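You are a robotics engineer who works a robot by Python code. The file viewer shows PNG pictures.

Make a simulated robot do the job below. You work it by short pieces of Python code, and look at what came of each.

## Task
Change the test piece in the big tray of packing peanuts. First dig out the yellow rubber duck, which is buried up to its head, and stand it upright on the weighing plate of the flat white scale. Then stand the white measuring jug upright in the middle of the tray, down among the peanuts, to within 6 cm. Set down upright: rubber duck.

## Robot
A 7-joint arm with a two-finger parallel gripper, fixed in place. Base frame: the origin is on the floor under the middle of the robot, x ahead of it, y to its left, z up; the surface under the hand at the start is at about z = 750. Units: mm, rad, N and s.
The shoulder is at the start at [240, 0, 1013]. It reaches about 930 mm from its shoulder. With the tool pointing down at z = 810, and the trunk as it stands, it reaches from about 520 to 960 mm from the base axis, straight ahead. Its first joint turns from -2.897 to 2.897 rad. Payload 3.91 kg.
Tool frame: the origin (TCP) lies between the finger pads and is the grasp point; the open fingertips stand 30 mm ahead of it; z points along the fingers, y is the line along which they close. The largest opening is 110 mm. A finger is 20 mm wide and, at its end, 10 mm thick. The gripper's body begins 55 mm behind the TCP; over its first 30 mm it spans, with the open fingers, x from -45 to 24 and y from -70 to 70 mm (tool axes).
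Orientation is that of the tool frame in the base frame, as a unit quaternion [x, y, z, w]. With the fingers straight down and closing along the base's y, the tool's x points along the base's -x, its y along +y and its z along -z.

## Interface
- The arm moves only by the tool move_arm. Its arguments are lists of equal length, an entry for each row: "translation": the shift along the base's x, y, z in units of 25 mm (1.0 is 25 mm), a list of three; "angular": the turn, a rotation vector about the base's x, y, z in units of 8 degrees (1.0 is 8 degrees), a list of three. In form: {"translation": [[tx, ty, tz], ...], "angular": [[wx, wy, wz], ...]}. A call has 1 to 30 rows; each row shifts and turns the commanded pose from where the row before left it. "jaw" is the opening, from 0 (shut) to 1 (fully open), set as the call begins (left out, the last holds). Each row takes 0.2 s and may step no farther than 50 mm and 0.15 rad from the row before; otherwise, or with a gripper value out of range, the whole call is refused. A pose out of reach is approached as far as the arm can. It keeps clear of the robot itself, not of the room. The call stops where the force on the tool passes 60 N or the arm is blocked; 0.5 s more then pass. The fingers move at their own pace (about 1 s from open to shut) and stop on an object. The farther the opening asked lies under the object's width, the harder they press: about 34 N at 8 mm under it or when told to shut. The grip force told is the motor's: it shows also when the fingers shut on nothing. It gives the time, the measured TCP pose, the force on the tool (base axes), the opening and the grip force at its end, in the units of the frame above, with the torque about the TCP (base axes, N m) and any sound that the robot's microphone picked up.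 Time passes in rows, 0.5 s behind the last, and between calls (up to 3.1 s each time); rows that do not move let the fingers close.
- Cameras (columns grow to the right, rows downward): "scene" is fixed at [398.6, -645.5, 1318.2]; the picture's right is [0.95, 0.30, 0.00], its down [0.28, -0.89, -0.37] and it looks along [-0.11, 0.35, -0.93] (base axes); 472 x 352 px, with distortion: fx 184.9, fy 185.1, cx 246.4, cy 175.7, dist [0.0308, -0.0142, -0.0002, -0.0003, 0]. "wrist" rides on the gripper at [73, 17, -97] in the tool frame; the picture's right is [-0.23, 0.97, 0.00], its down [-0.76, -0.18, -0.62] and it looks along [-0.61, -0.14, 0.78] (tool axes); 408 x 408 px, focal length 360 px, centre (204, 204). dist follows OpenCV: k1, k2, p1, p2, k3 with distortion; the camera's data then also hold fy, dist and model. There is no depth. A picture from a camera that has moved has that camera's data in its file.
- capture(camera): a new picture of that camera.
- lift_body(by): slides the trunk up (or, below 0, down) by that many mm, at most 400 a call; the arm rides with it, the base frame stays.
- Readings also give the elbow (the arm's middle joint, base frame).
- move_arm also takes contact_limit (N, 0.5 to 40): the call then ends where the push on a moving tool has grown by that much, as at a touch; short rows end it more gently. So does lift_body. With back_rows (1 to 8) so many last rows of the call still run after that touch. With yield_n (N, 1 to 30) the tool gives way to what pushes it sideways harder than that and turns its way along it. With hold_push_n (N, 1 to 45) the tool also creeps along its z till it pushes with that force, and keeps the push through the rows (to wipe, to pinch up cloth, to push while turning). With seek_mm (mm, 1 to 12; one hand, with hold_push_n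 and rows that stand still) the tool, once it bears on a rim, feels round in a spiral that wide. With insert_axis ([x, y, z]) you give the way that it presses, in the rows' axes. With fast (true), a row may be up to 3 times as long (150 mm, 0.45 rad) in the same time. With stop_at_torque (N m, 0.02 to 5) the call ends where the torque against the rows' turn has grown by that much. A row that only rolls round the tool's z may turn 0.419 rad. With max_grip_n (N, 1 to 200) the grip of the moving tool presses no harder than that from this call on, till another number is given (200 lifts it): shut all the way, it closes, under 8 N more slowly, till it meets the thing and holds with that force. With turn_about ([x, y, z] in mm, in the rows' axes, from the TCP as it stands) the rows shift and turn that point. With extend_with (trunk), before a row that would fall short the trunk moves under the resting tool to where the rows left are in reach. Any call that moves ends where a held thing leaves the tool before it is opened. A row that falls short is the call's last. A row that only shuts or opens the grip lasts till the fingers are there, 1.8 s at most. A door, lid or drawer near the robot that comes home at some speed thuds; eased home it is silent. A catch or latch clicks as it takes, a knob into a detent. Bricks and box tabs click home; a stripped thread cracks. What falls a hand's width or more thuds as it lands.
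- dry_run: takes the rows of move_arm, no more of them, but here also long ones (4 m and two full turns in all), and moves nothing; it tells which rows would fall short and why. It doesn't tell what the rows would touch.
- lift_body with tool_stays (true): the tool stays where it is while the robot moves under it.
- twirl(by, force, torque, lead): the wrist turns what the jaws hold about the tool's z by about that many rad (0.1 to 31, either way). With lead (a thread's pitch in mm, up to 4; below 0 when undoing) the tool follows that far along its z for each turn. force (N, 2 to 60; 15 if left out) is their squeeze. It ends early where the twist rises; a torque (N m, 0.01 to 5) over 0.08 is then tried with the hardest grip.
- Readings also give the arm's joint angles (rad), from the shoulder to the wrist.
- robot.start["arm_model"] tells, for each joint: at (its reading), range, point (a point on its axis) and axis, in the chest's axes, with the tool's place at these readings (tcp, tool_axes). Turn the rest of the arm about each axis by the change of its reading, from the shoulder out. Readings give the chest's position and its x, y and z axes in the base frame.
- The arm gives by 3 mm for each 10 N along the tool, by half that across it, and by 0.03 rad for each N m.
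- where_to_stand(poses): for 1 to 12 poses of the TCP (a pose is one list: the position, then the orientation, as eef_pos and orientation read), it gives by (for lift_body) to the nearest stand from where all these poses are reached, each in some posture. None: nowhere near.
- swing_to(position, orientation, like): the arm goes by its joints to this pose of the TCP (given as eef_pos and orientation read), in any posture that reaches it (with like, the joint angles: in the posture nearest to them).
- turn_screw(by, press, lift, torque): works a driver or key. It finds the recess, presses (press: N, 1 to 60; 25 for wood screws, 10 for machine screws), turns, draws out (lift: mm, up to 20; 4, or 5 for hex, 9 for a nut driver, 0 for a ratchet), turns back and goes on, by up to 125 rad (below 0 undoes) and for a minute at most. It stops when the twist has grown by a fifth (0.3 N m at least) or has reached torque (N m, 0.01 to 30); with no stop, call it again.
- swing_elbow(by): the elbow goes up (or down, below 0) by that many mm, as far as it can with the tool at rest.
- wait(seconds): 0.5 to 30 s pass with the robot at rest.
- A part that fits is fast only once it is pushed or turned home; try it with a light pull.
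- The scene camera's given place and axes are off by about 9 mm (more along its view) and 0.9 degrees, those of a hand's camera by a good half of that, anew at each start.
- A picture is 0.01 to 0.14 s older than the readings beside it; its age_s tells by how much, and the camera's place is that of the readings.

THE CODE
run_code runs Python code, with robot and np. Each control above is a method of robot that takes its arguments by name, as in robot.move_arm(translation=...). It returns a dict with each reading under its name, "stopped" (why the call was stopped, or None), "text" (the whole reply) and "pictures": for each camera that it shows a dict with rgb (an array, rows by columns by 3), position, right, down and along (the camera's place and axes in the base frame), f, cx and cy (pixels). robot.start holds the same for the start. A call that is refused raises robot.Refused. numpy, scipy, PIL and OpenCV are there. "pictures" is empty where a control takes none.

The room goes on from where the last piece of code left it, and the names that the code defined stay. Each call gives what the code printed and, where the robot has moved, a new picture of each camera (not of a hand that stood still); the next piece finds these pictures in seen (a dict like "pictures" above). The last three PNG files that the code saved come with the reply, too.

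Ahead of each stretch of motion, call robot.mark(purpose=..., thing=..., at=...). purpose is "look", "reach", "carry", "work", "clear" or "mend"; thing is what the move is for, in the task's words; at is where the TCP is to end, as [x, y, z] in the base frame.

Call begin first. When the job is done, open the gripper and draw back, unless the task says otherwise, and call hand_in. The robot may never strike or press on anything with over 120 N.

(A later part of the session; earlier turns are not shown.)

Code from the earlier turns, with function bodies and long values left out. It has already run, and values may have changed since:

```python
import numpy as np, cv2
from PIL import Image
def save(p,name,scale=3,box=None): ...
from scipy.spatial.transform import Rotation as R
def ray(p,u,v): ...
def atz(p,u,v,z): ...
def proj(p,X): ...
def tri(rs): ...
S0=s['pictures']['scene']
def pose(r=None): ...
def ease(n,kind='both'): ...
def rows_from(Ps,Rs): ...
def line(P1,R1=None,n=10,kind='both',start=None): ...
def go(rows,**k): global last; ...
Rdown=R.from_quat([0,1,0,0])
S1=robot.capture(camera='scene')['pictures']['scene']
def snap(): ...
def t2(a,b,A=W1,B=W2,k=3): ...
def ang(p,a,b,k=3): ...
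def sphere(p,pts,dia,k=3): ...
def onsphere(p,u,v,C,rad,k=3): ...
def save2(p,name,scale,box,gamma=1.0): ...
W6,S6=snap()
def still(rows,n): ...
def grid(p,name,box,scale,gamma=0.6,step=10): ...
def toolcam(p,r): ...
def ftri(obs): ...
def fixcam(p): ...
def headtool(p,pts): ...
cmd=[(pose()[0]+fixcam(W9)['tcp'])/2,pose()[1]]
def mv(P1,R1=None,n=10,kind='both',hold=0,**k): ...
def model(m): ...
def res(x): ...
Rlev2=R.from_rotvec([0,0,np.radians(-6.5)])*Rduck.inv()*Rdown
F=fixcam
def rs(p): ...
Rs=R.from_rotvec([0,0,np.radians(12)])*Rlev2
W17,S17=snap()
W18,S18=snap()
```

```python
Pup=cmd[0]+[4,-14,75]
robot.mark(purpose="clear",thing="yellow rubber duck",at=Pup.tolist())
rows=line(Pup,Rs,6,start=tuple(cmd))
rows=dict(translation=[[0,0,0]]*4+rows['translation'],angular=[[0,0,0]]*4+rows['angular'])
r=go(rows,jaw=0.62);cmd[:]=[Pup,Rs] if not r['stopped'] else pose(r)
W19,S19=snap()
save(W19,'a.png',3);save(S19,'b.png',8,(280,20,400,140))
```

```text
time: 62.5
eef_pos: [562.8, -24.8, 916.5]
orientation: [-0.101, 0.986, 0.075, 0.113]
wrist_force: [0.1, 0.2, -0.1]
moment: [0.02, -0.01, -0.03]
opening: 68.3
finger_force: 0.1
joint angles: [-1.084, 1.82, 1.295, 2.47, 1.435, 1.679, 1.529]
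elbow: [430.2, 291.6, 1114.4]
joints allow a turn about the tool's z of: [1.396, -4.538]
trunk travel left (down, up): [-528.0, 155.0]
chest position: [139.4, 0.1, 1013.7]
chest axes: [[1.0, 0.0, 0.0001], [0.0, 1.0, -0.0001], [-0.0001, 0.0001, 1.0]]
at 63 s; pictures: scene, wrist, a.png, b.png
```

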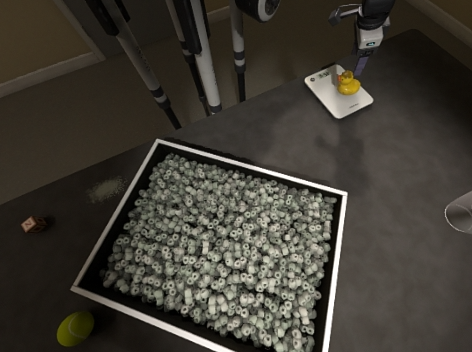

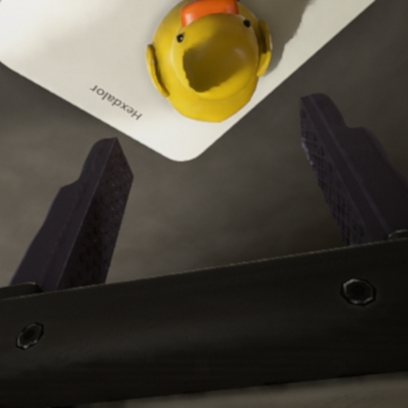

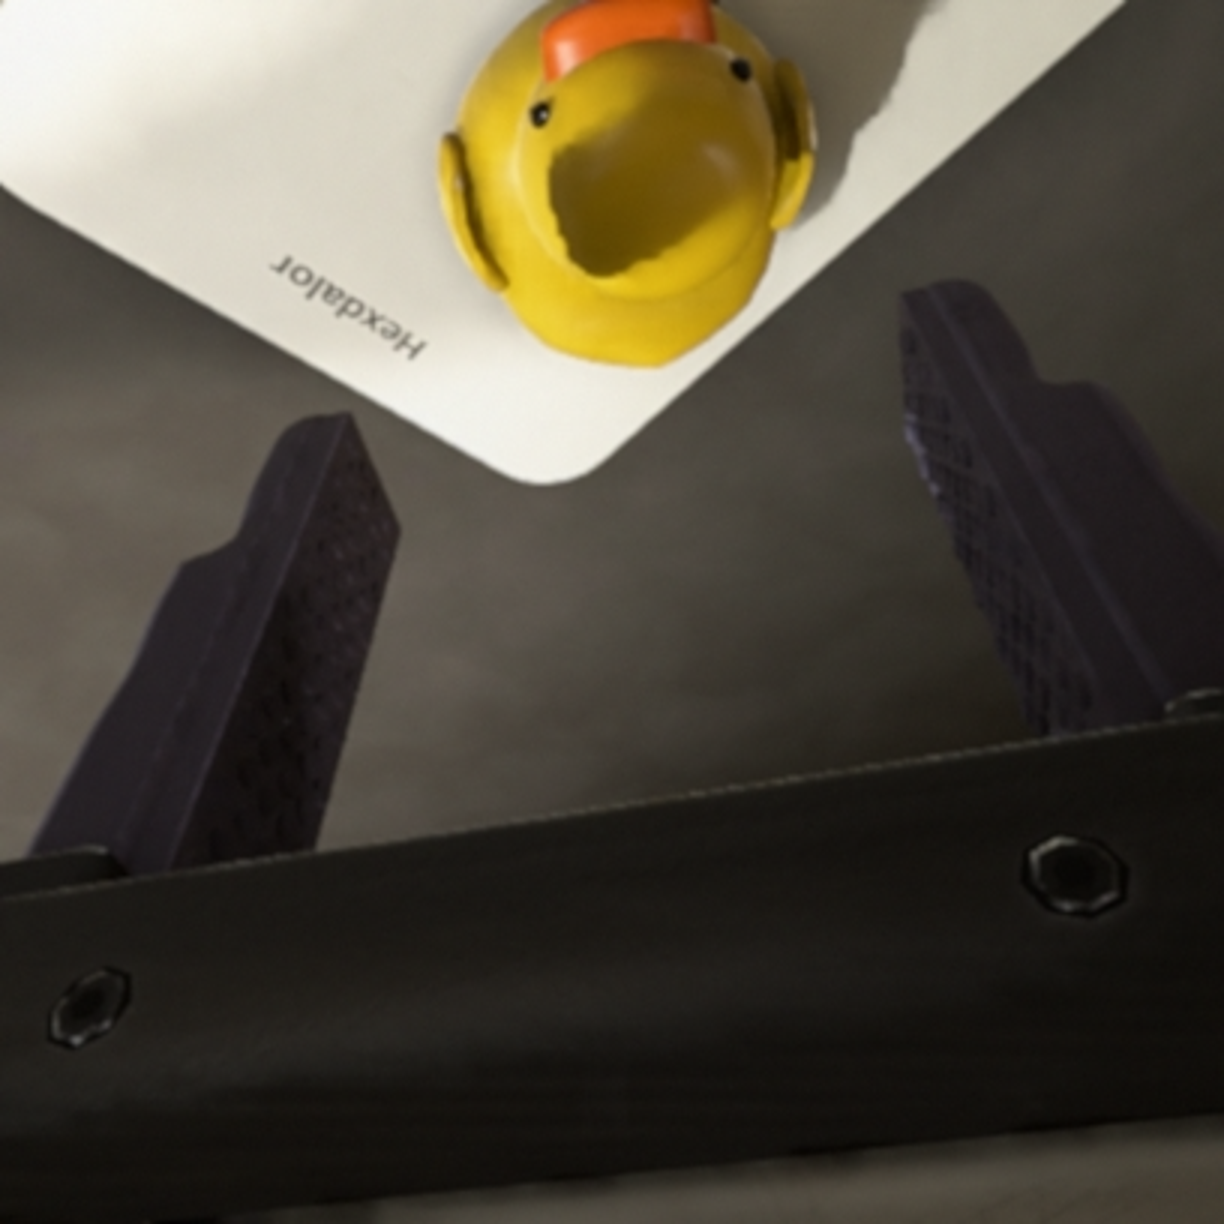

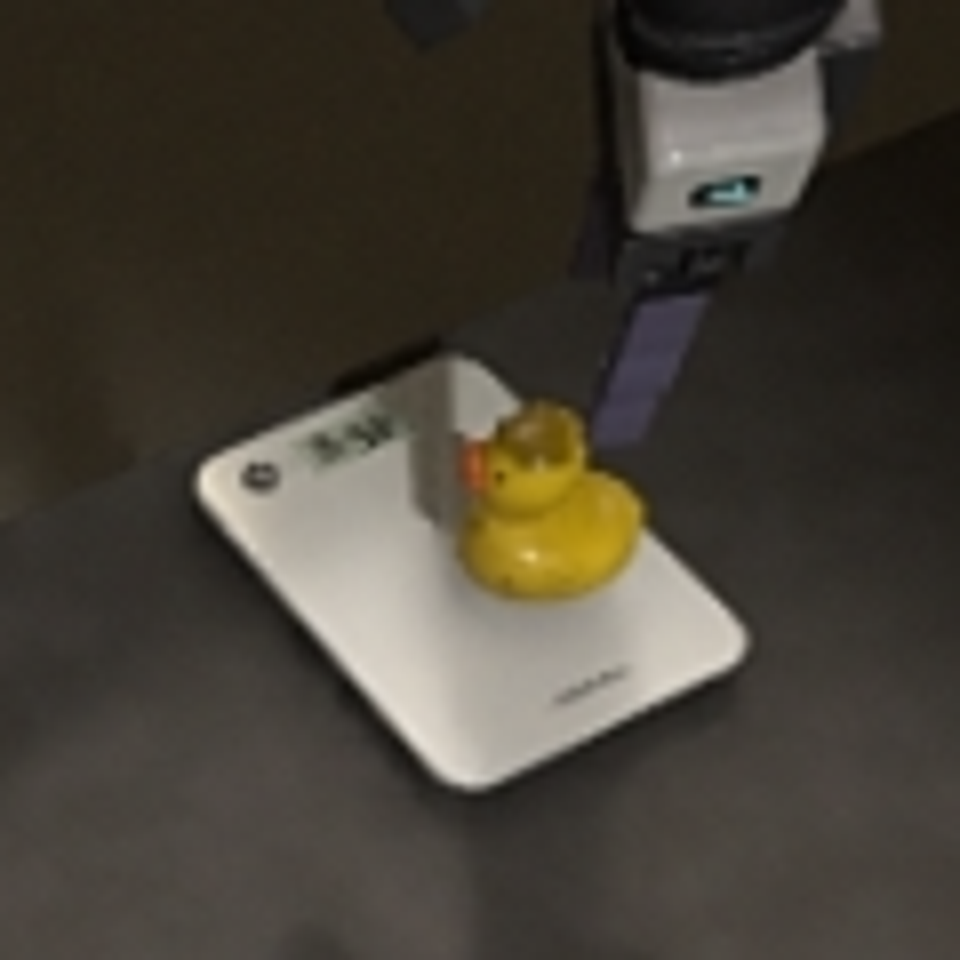

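```python
a=np.asarray(S19['rgb']).astype(float);
save2(S19,'a.png',3,None,0.6)
b=np.asarray(S17['rgb']).astype(float)
d=np.clip(128+3*(a-b),0,255);save({'rgb':d},'b.png',3)
save2(S19,'c.png',7,(270,0,440,170),0.6)
```

```text
at 63 s; pictures: a.png, b.png, c.png
```

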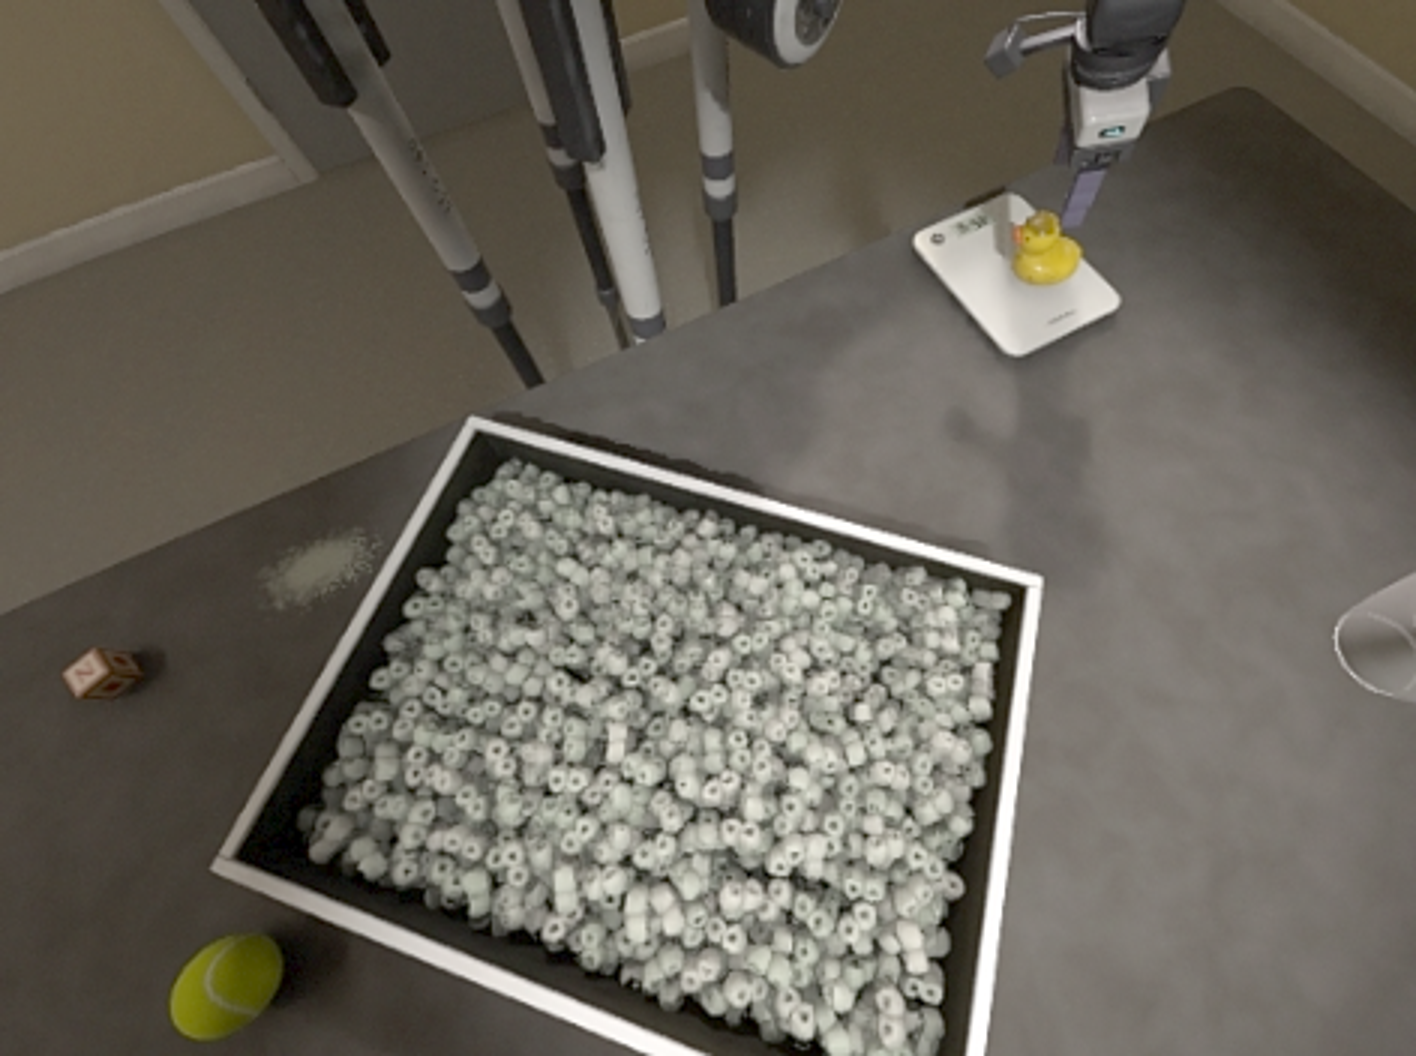

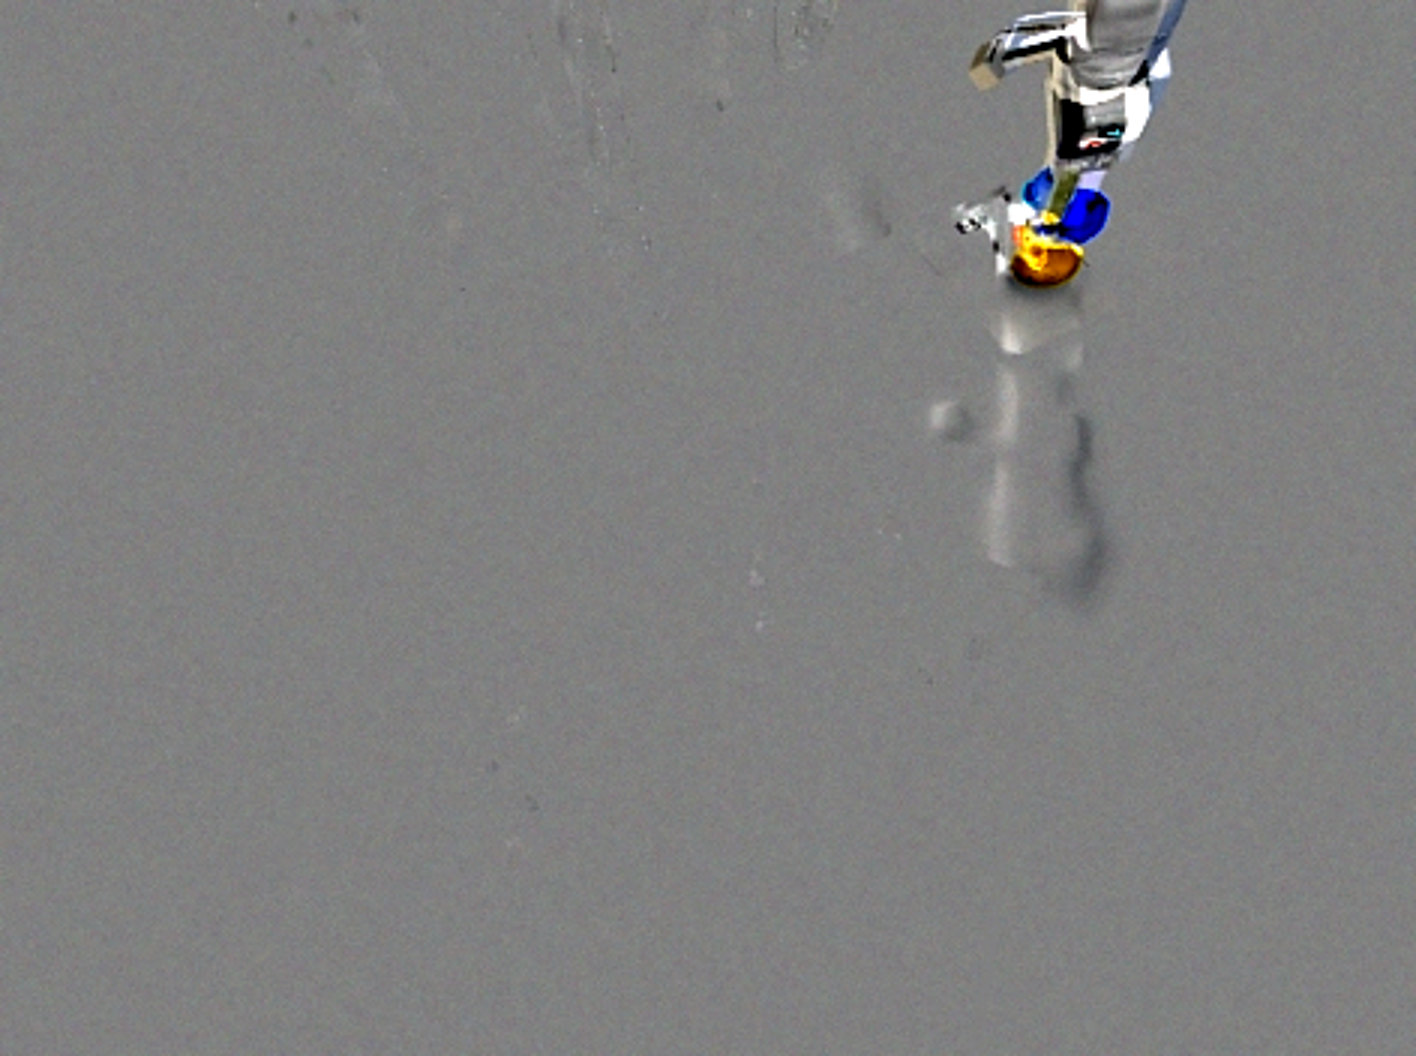

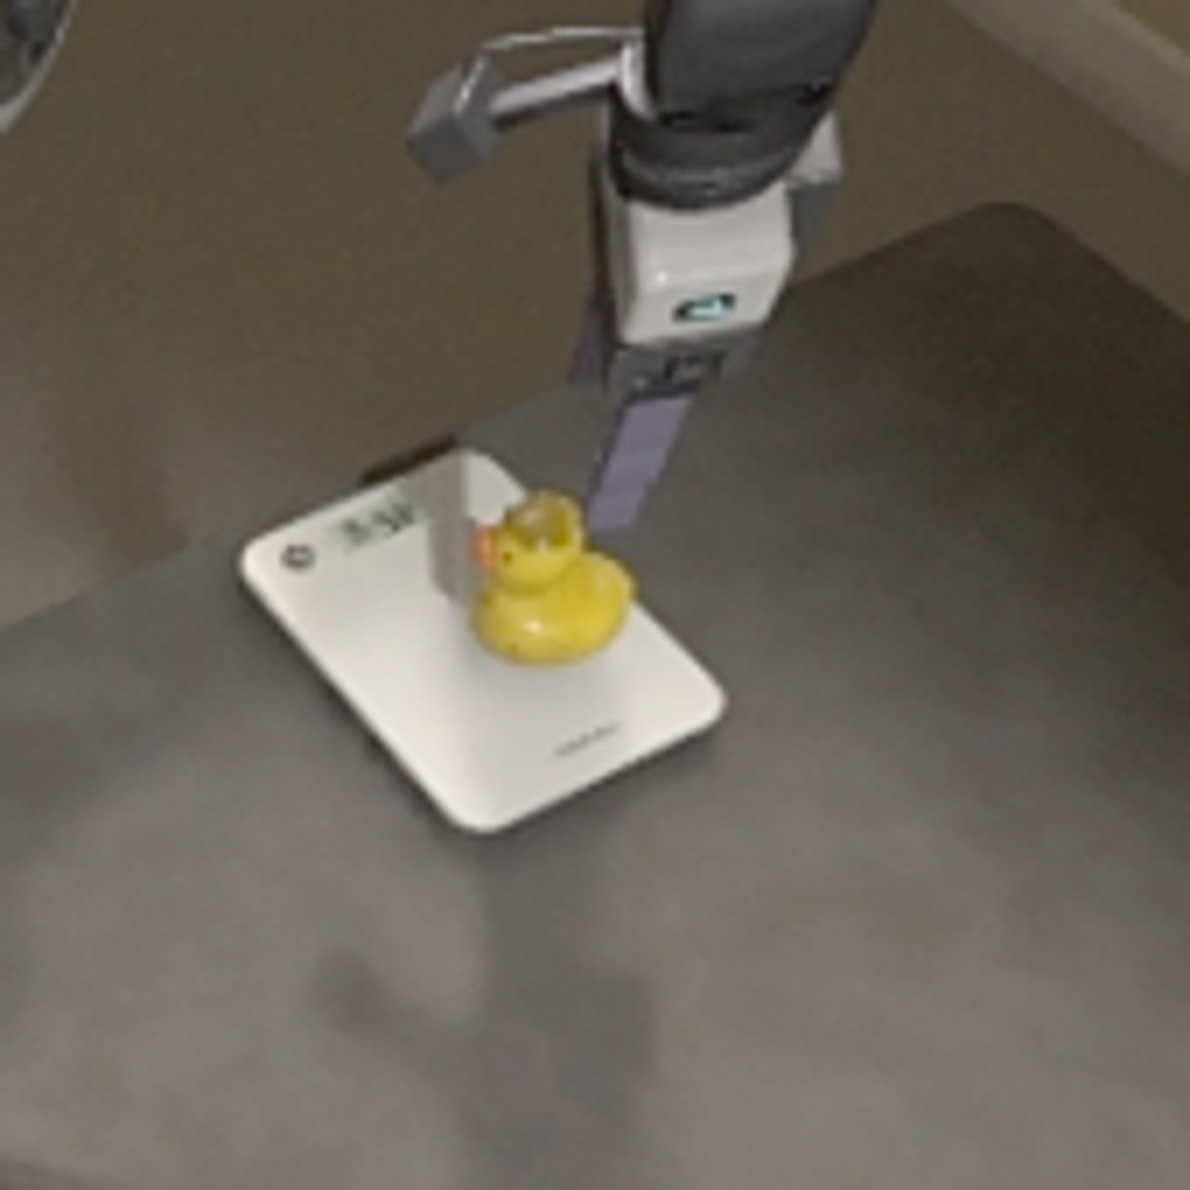

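```python
avg=np.mean([np.asarray(S['rgb']).astype(float) for S in (S0,S1,S17,S18,S19)],0)
grid({'rgb':avg},'a.png',(432,180,472,245),16,0.7,5)
pts=np.array([atz(S0,412+u/10,165+v/10,752)[:2] for u,v in [(330,480),(345,420),(445,395),(545,435),(598,510),(570,650),(510,667),(450,648),(395,605),(345,535)]])
def circ(pts):
    A=np.c_[2*pts,np.ones(len(pts))];c=np.linalg.lstsq(A,(pts**2).sum(1),rcond=None)[0]
    r_=np.sqrt(c[2]+c[0]**2+c[1]**2);return c[:2],r_,np.linalg.norm(pts-c[:2],axis=1)-r_
print(circ(pts))
print(atz(F(W6),1222/3,560/3,750))
def Rtilt(az,tilt):
    return R.from_rotvec([0,0,np.radians(az)])*R.from_rotvec([0,-np.radians(tilt),0])*Rdown
for tilt in (0,20,30,40,50,60,75,90):
    print(tilt,robot.where_to_stand(poses=[[975,-367,860]+Rtilt(-26,tilt).as_quat().tolist()])['text'])
```

```text
(array([ 977., -368.]), np.float64(40.694465439754666), array([-0.3,  0.4, -1.1,  1.8, -0.6, -1.6,  0.9,  1.1, -0.1, -0.5]))
[ 954.1 -411.2  750. ]
0 by: None
20 by: None
30 by: None
40 by: None
50 by: 0.0
60 by: 0.0
75 by: -100.0
90 by: -100.0
at 63 s; pictures: scene, wrist, a.png
```

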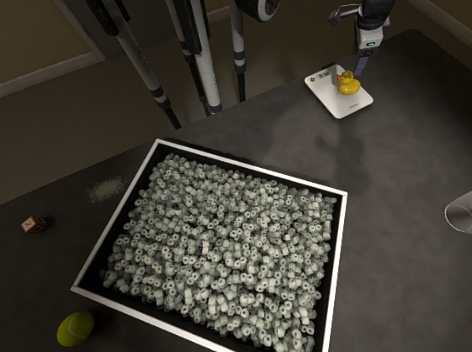

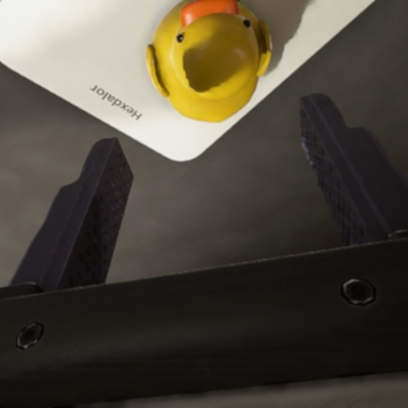

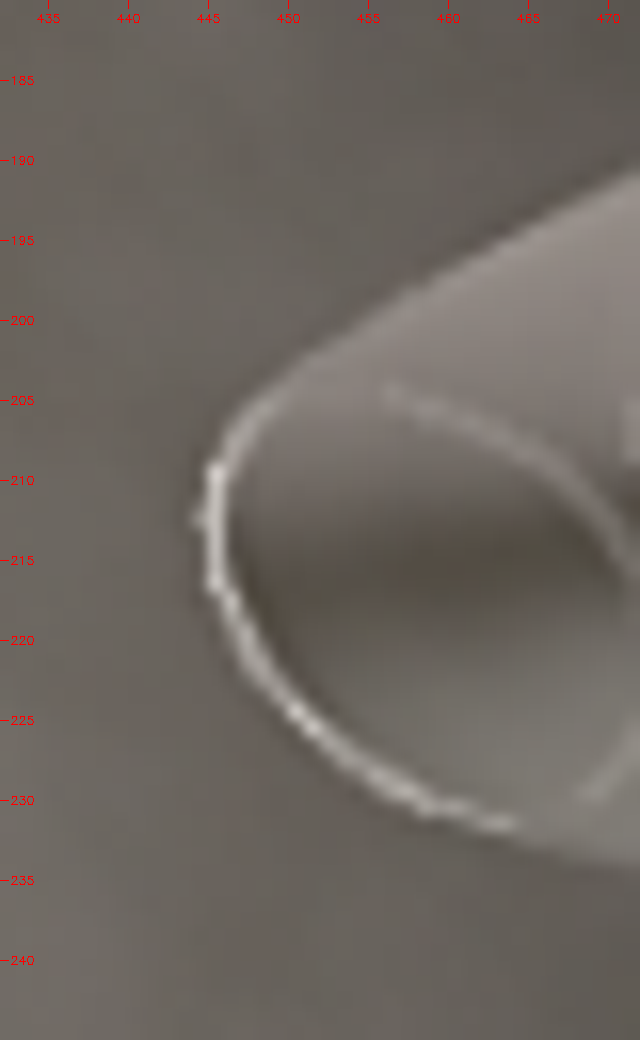

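```python
Pv=np.array([775,-262,965.]);Rv=Rtilt(-26,38)
print(robot.dry_run(**line(Pv,Rv,13,start=tuple(cmd)))['text'])
robot.mark(purpose="reach",thing="white measuring jug",at=[965,-362,850])
r=mv(Pv,Rv,13,jaw=1.0)
W20,S20=snap()
save2(W20,'a.png',3,None,0.8);save2(S20,'b.png',3,None,0.7)
```

```text
every row is in reach
time: 65.6
eef_pos: [775.4, -261.1, 966.5]
orientation: [0.214, 0.921, -0.075, 0.318]
wrist_force: [-0.1, -0.5, 0.0]
moment: [0.0, -0.01, -0.02]
opening: 110.0
finger_force: 0.0
joint angles: [-0.508, 1.777, 1.422, 1.868, 1.873, 1.258, 2.147]
elbow: [564.3, 138.6, 1094.8]
joints allow a turn about the tool's z of: [0.873, -5.76]
trunk travel left (down, up): [-528.0, 155.0]
chest position: [139.5, -0.1, 1014.1]
chest axes: [[1.0, 0.0, 0.0], [0.0, 1.0, 0.0001], [0.0, -0.0001, 1.0]]
at 66 s; pictures: scene, wrist, a.png, b.png
```

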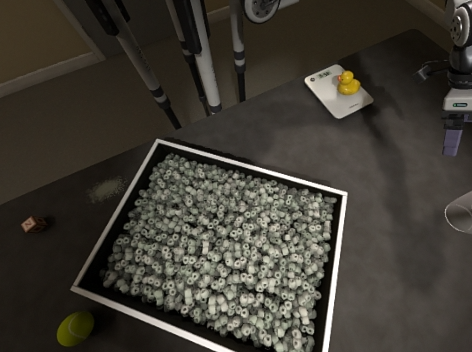

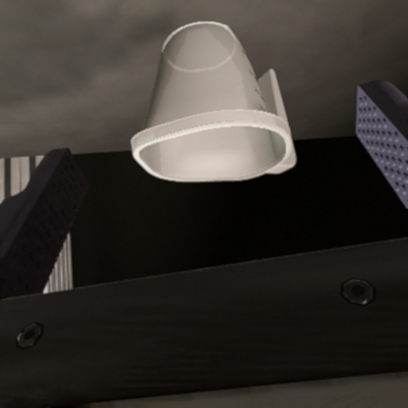

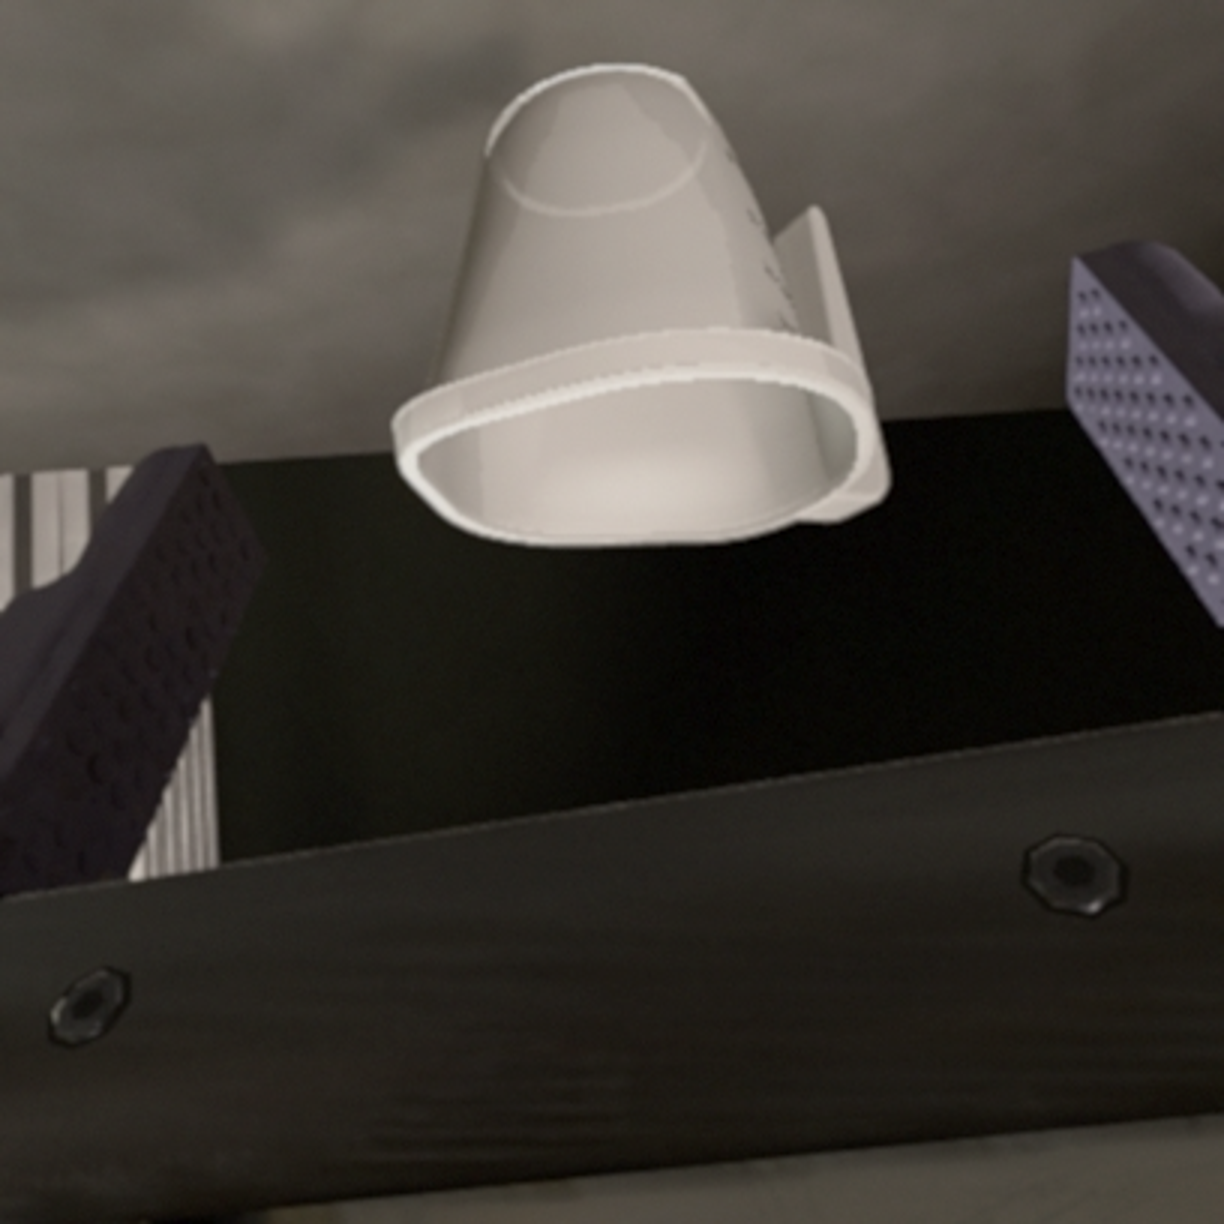

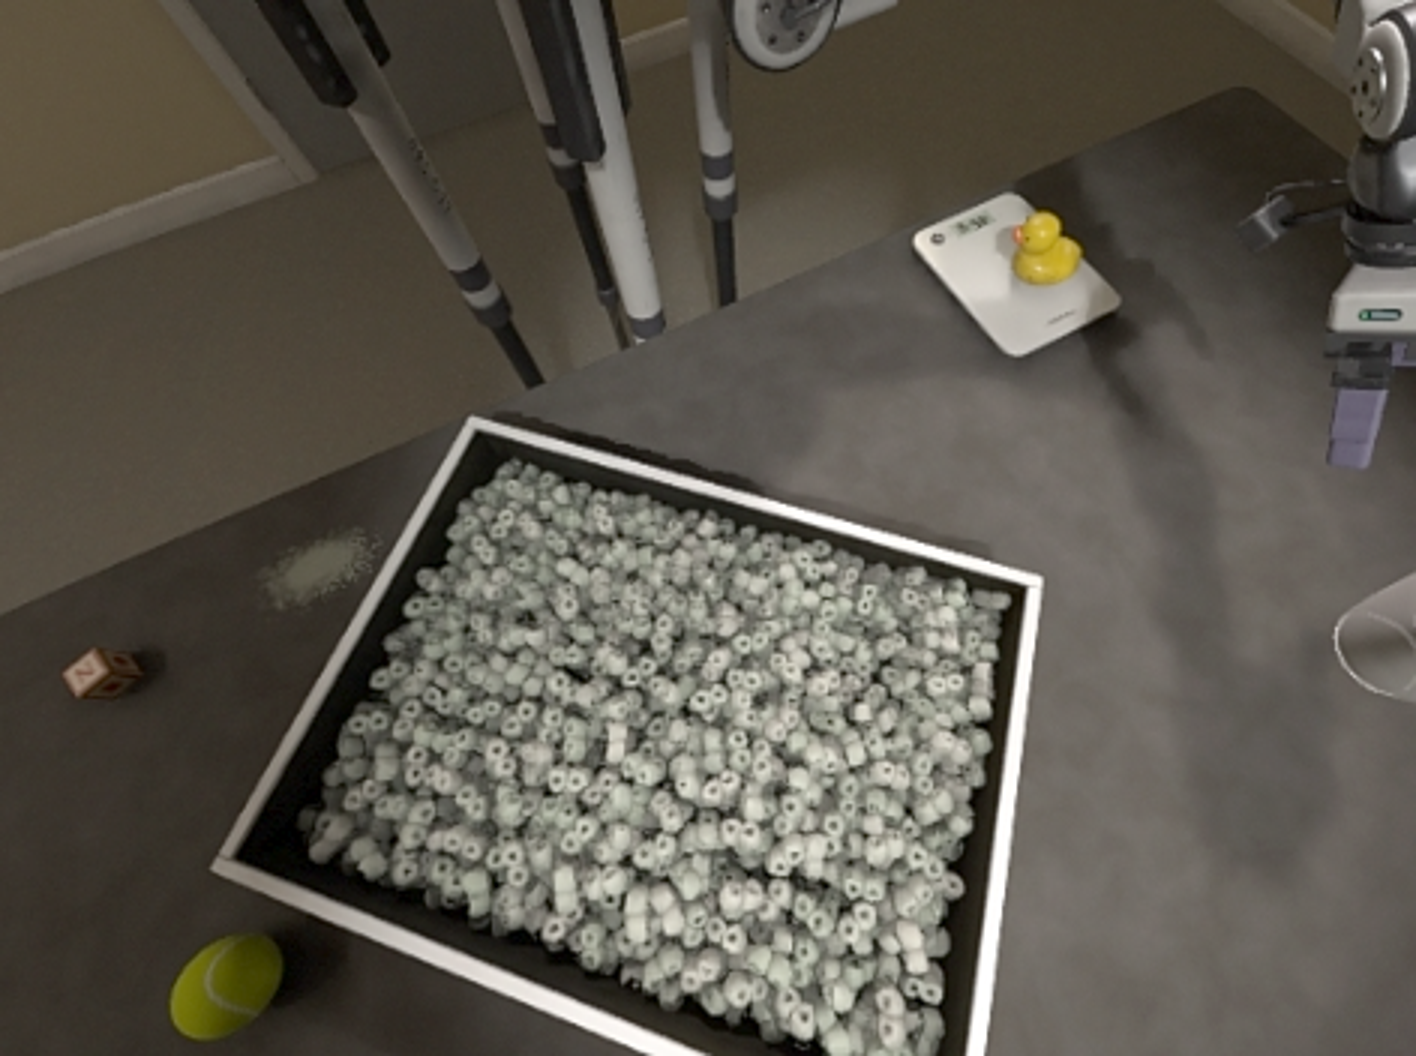

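```python
Q=F(W20);print(Q['position'])
base=[(487,150),(510,108),(560,77),(620,66),(680,80),(704,140),(680,183),(630,207),(570,214),(520,200)]
for z in (748,752): print(circ(np.array([atz(Q,u/3,v/3,z)[:2] for u,v in base])))
rim_in=[(640,386),(720,376),(790,385),(840,405),(858,440),(845,480),(800,512),(740,534),(650,541)]
rim_out=[(640,374),(720,363),(790,372),(850,398),(871,440),(857,487),(740,539),(650,546)]
for z in (870,880,890,900,910):
    print(z,circ(np.array([atz(Q,u/3,v/3,z)[:2] for u,v in rim_in]))[:2],circ(np.array([atz(Q,u/3,v/3,z)[:2] for u,v in rim_out]))[:2],'spout',atz(Q,400/3,460/3,z),'handle',atz(Q,885/3,497/3,z),atz(Q,840/3,522/3,z))
def ortho(p,z,x0,x1,y0,y1,k=4):
    xs=np.arange(x0,x1,1/k);ys=np.arange(y1,y0,-1/k)
    X,Y=np.meshgrid(xs,ys);uv=proj(p,np.c_[X.ravel(),Y.ravel(),np.full(X.size,z)])-0.5
    im=cv2.remap(np.asarray(p['rgb']).astype(np.uint8),uv[:,0].reshape(X.shape).astype(np.float32),uv[:,1].reshape(X.shape).astype(np.float32),cv2.INTER_CUBIC)
    st=20 if x1-x0<320 else 50
    for xx in range(int(np.ceil(x0/st))*st,int(x1),st):
        cv2.line(im,(int((xx-x0)*k),0),(int((xx-x0)*k),8),(255,0,0));cv2.putText(im,str(xx),(int((xx-x0)*k)-14,20),0,0.4,(255,0,0))
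    for yy in range(int(np.ceil(y0/st))*st,int(y1),st):
        cv2.line(im,(0,int((y1-yy)*k)),(8,int((y1-yy)*k)),(255,0,0));cv2.putText(im,str(yy),(10,int((y1-yy)*k)+4),0,0.4,(255,0,0))
    return im
Image.fromarray(ortho(Q,888,870,1110,-480,-250)).save('a.png')
im=Image.fromarray(np.asarray(W20['rgb']).astype(np.uint8)).crop((115,5,315,200)).resize((1200,1170),Image.BICUBIC).rotate(180);im.save('b.png')
```

```text
[ 683.3 -202.3  999.4]
(array([ 967.1, -374.8]), np.float64(38.9323160562484), array([ 0.8, -0.2, -0.5, -0.1,  0.6, -1. ,  1.1, -0.2, -0.4, -0.2]))
(array([ 962.6, -372. ]), np.float64(38.31296039550172), array([ 0.8, -0.2, -0.4, -0.1,  0.6, -1. ,  1. , -0.2, -0.4, -0.2]))
870 (array([ 981.3, -381. ]), np.float64(73.42294276197791)) (array([ 979.6, -382.3]), np.float64(80.21323227678099)) spout [ 896.4 -416.7  870. ] handle [1074.1 -336.9  870. ] [1086.4 -361.7  870. ]
880 (array([ 958.3, -367.2]), np.float64(67.75048156574556)) (array([ 956.7, -368.4]), np.float64(74.01617138000152)) spout [ 880.  -400.2  880. ] handle [1043.9 -326.5  880. ] [1055.2 -349.4  880. ]
890 (array([ 935.3, -353.4]), np.float64(62.07802036950964)) (array([ 933.8, -354.5]), np.float64(67.81911048321801)) spout [ 863.5 -383.6  890. ] handle [1013.7 -316.1  890. ] [1024.1 -337.   890. ]
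900 (array([ 912.2, -339.6]), np.float64(56.40555917328804)) (array([ 910.9, -340.6]), np.float64(61.62204958646938)) spout [ 847. -367.  900.] handle [ 983.5 -305.7  900. ] [ 993.  -324.7  900. ]
910 (array([ 889.2, -325.8]), np.float64(50.73309797708614)) (array([ 888. , -326.6]), np.float64(55.424988689707185)) spout [ 830.6 -350.5  910. ] handle [ 953.3 -295.3  910. ] [ 961.8 -312.4  910. ]
at 66 s; pictures: a.png, b.png
```

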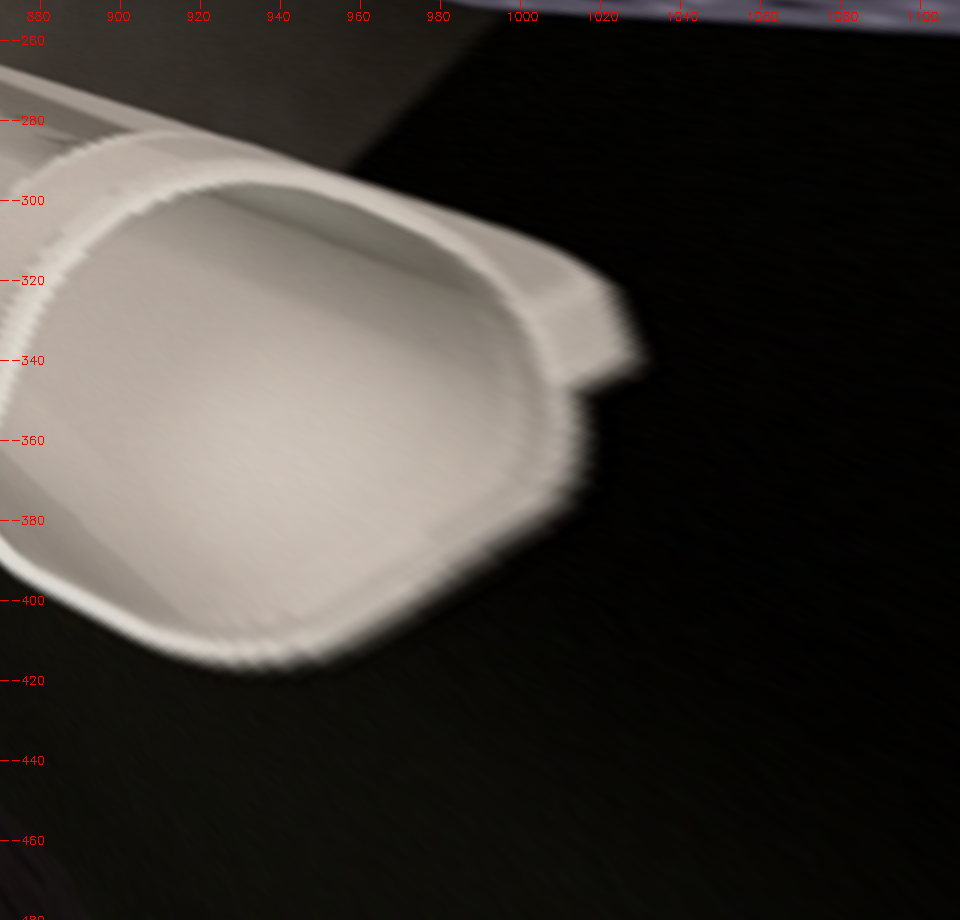

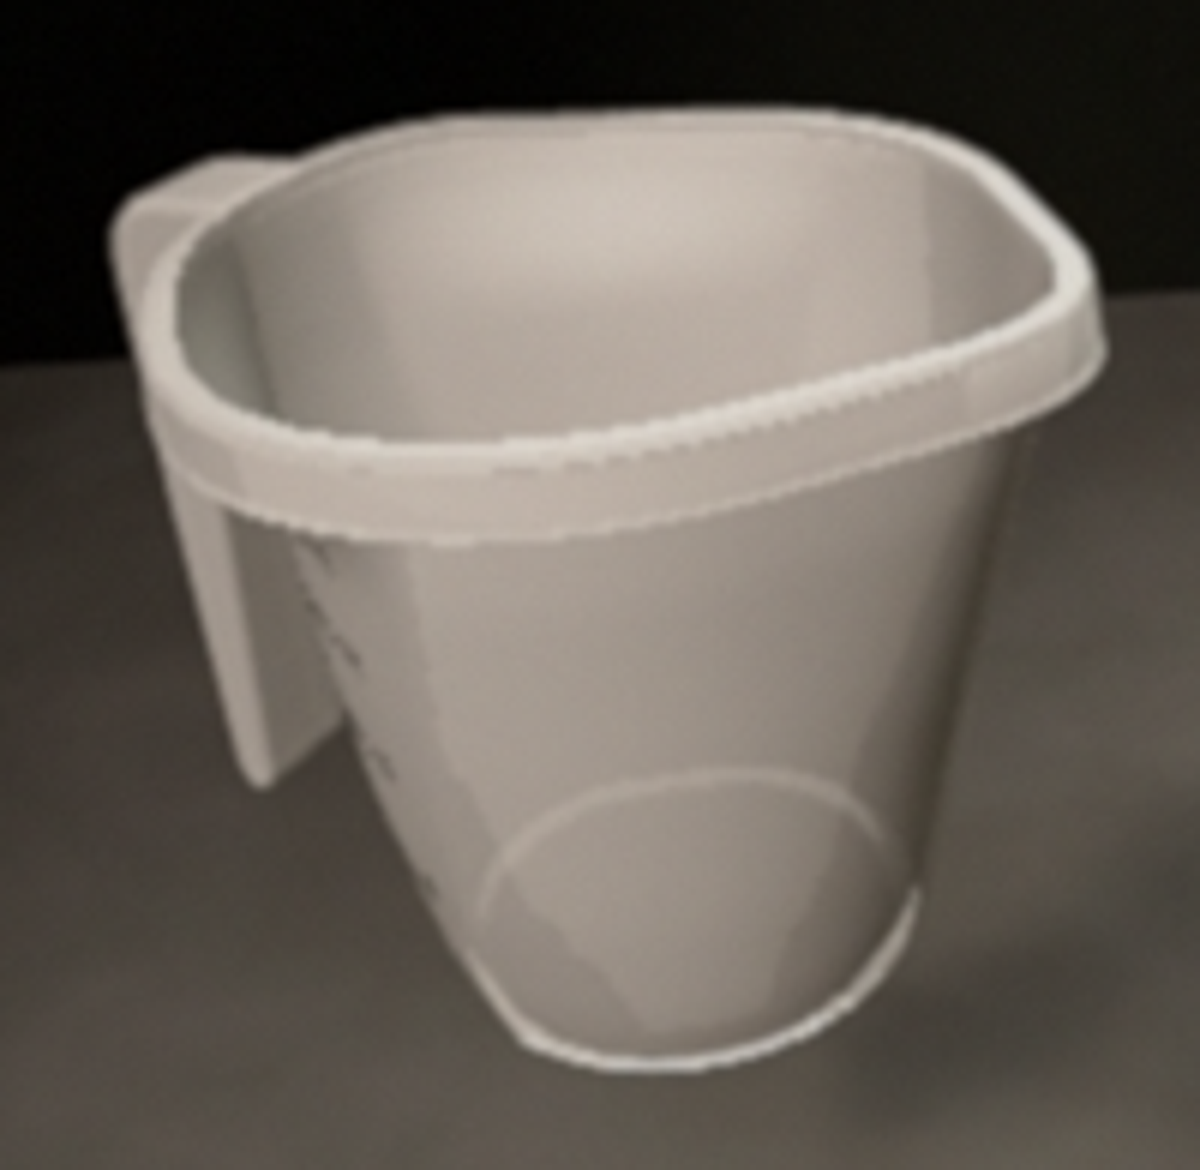

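```python
Pv=np.array([880,-298,965.]);Rv=Rtilt(-20,28)
print(robot.dry_run(**line(Pv,Rv,7,start=tuple(cmd)))['text'])
robot.mark(purpose="reach",thing="white measuring jug",at=[948,-305,878])
r=mv(Pv,Rv,7)
W21,S21=snap()
save2(W21,'a.png',3,None,1.0)
Image.fromarray(np.hstack([ortho(F(W20),877,850,1090,-480,-250,3),ortho(F(W21),877,850,1090,-480,-250,3)])).save('b.png')
```

```text
every row is in reach
time: 67.3
eef_pos: [881.0, -296.2, 964.5]
orientation: [0.167, 0.956, -0.044, 0.237]
wrist_force: [0.5, 0.4, 0.5]
moment: [0.01, -0.02, 0.01]
opening: 110.0
finger_force: 0.0
joint angles: [-0.194, 1.778, 1.491, 1.251, 1.717, 1.344, 2.396]
elbow: [591.1, 32.0, 1089.9]
joints allow a turn about the tool's z of: [0.524, -5.76]
trunk travel left (down, up): [-528.0, 155.0]
chest position: [139.5, 0.0, 1014.1]
chest axes: [[1.0, 0.0, -0.0001], [0.0, 1.0, 0.0], [0.0001, 0.0, 1.0]]
at 67 s; pictures: scene, wrist, a.png, b.png
```

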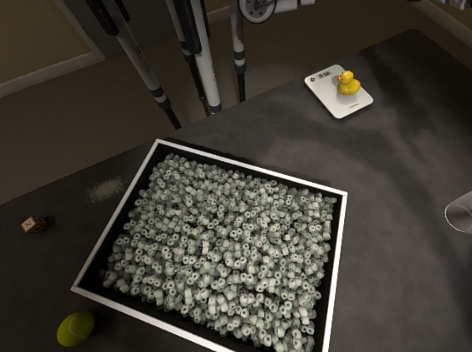

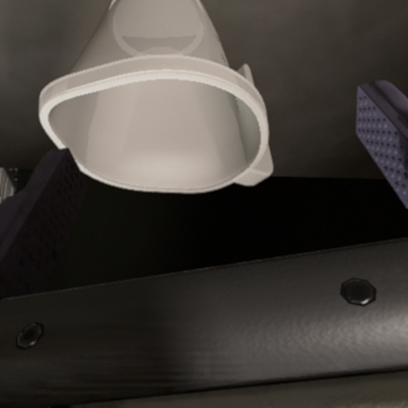

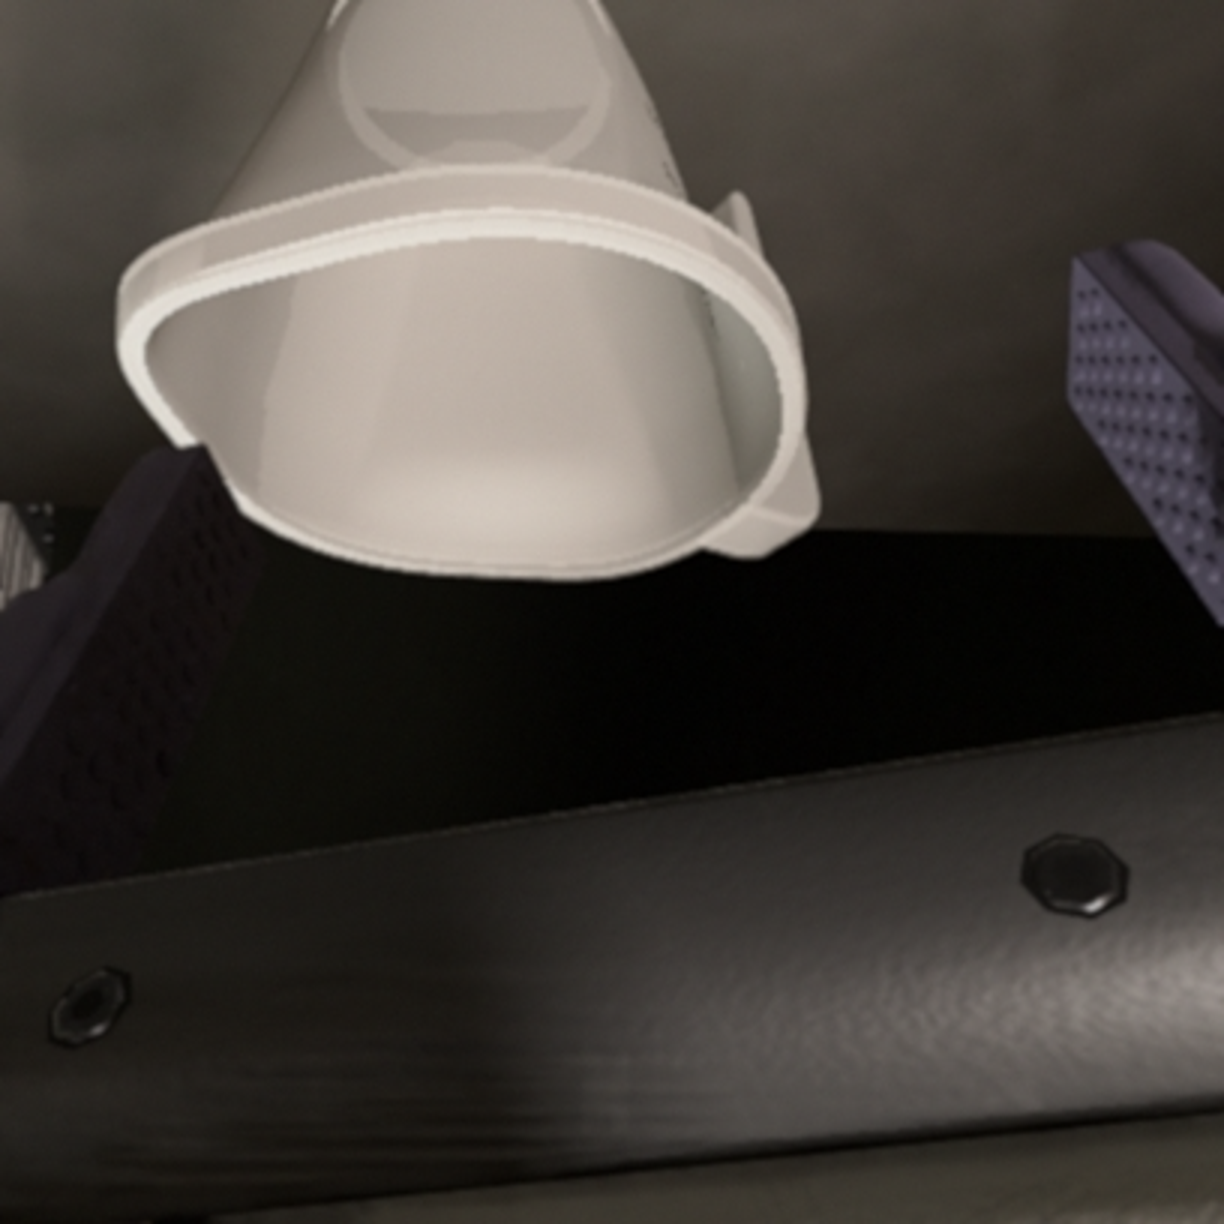

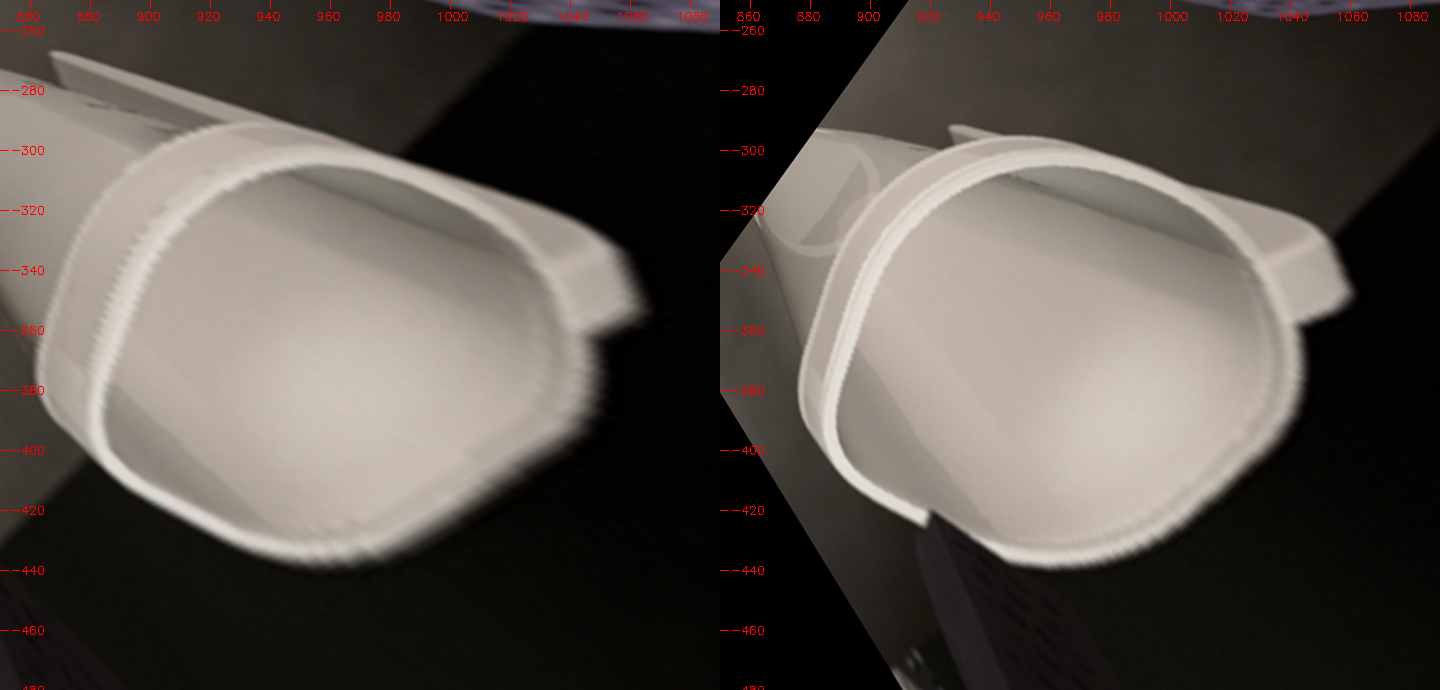

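```python
b21=[(335,20),(340,90),(375,145),(420,166),(560,155),(597,115),(610,75),(600,5)]
print(circ(np.array([atz(F(W21),u/3,v/3,751)[:2] for u,v in b21])))
Cj=np.array([966.5,-371.5])
for W,pp in ((W20,[(690,85),(730,150),(760,212),(778,255),(800,330)]),(W21,[(612,20),(650,100),(672,155),(688,200)])):
    for u,v in pp:
        o,d=ray(F(W),u/3,v/3)
        ts=np.linspace(100,500,2000);X=o+ts[:,None]*d;rr=np.linalg.norm(X[:,:2]-Cj,axis=1)
        i=np.argmin(rr-0.2*(X[:,2]-750));print(X[i],round(rr[i],1))
def Rwall(az,th,sl):
    return R.from_rotvec([0,0,np.radians(az)])*R.from_rotvec([-np.radians(sl),0,0])*R.from_rotvec([0,-np.radians(th),0])*Rdown
Rg=Rwall(4.5,27,9);print(Rg.as_matrix()*100)
G=np.array([954,-303.5,874.])
print(robot.dry_run(**line(G,Rg,8,start=tuple(cmd)))['text'])
Image.fromarray(ortho(F(W21),877,910,1010,-340,-280,10)).save('a.png')
```

```text
(array([ 964.3, -371.5]), np.float64(39.09792927708973), array([ 0. , -0.5,  1. , -0.6,  0.4, -0.1, -0.5,  0.4]))
[ 975.5 -339.8  738.3] 33.0
[ 977.6 -330.7  768.5] 42.3
[ 979.  -325.1  794.7] 48.0
[ 980.  -322.3  811.6] 51.0
[ 981.1 -320.5  839. ] 53.1
[ 972.8 -331.4  752.7] 40.6
[ 973.9 -324.6  786.7] 47.5
[ 974.6 -321.4  807.4] 50.7
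[ 975.2 -319.5  822.8] 52.7
[[-88.3  -7.7  46.4]
 [-14.1  98.5 -10.3]
 [-44.8 -15.6 -88. ]]
every row is in reach
at 67 s; pictures: scene, wrist, a.png
```

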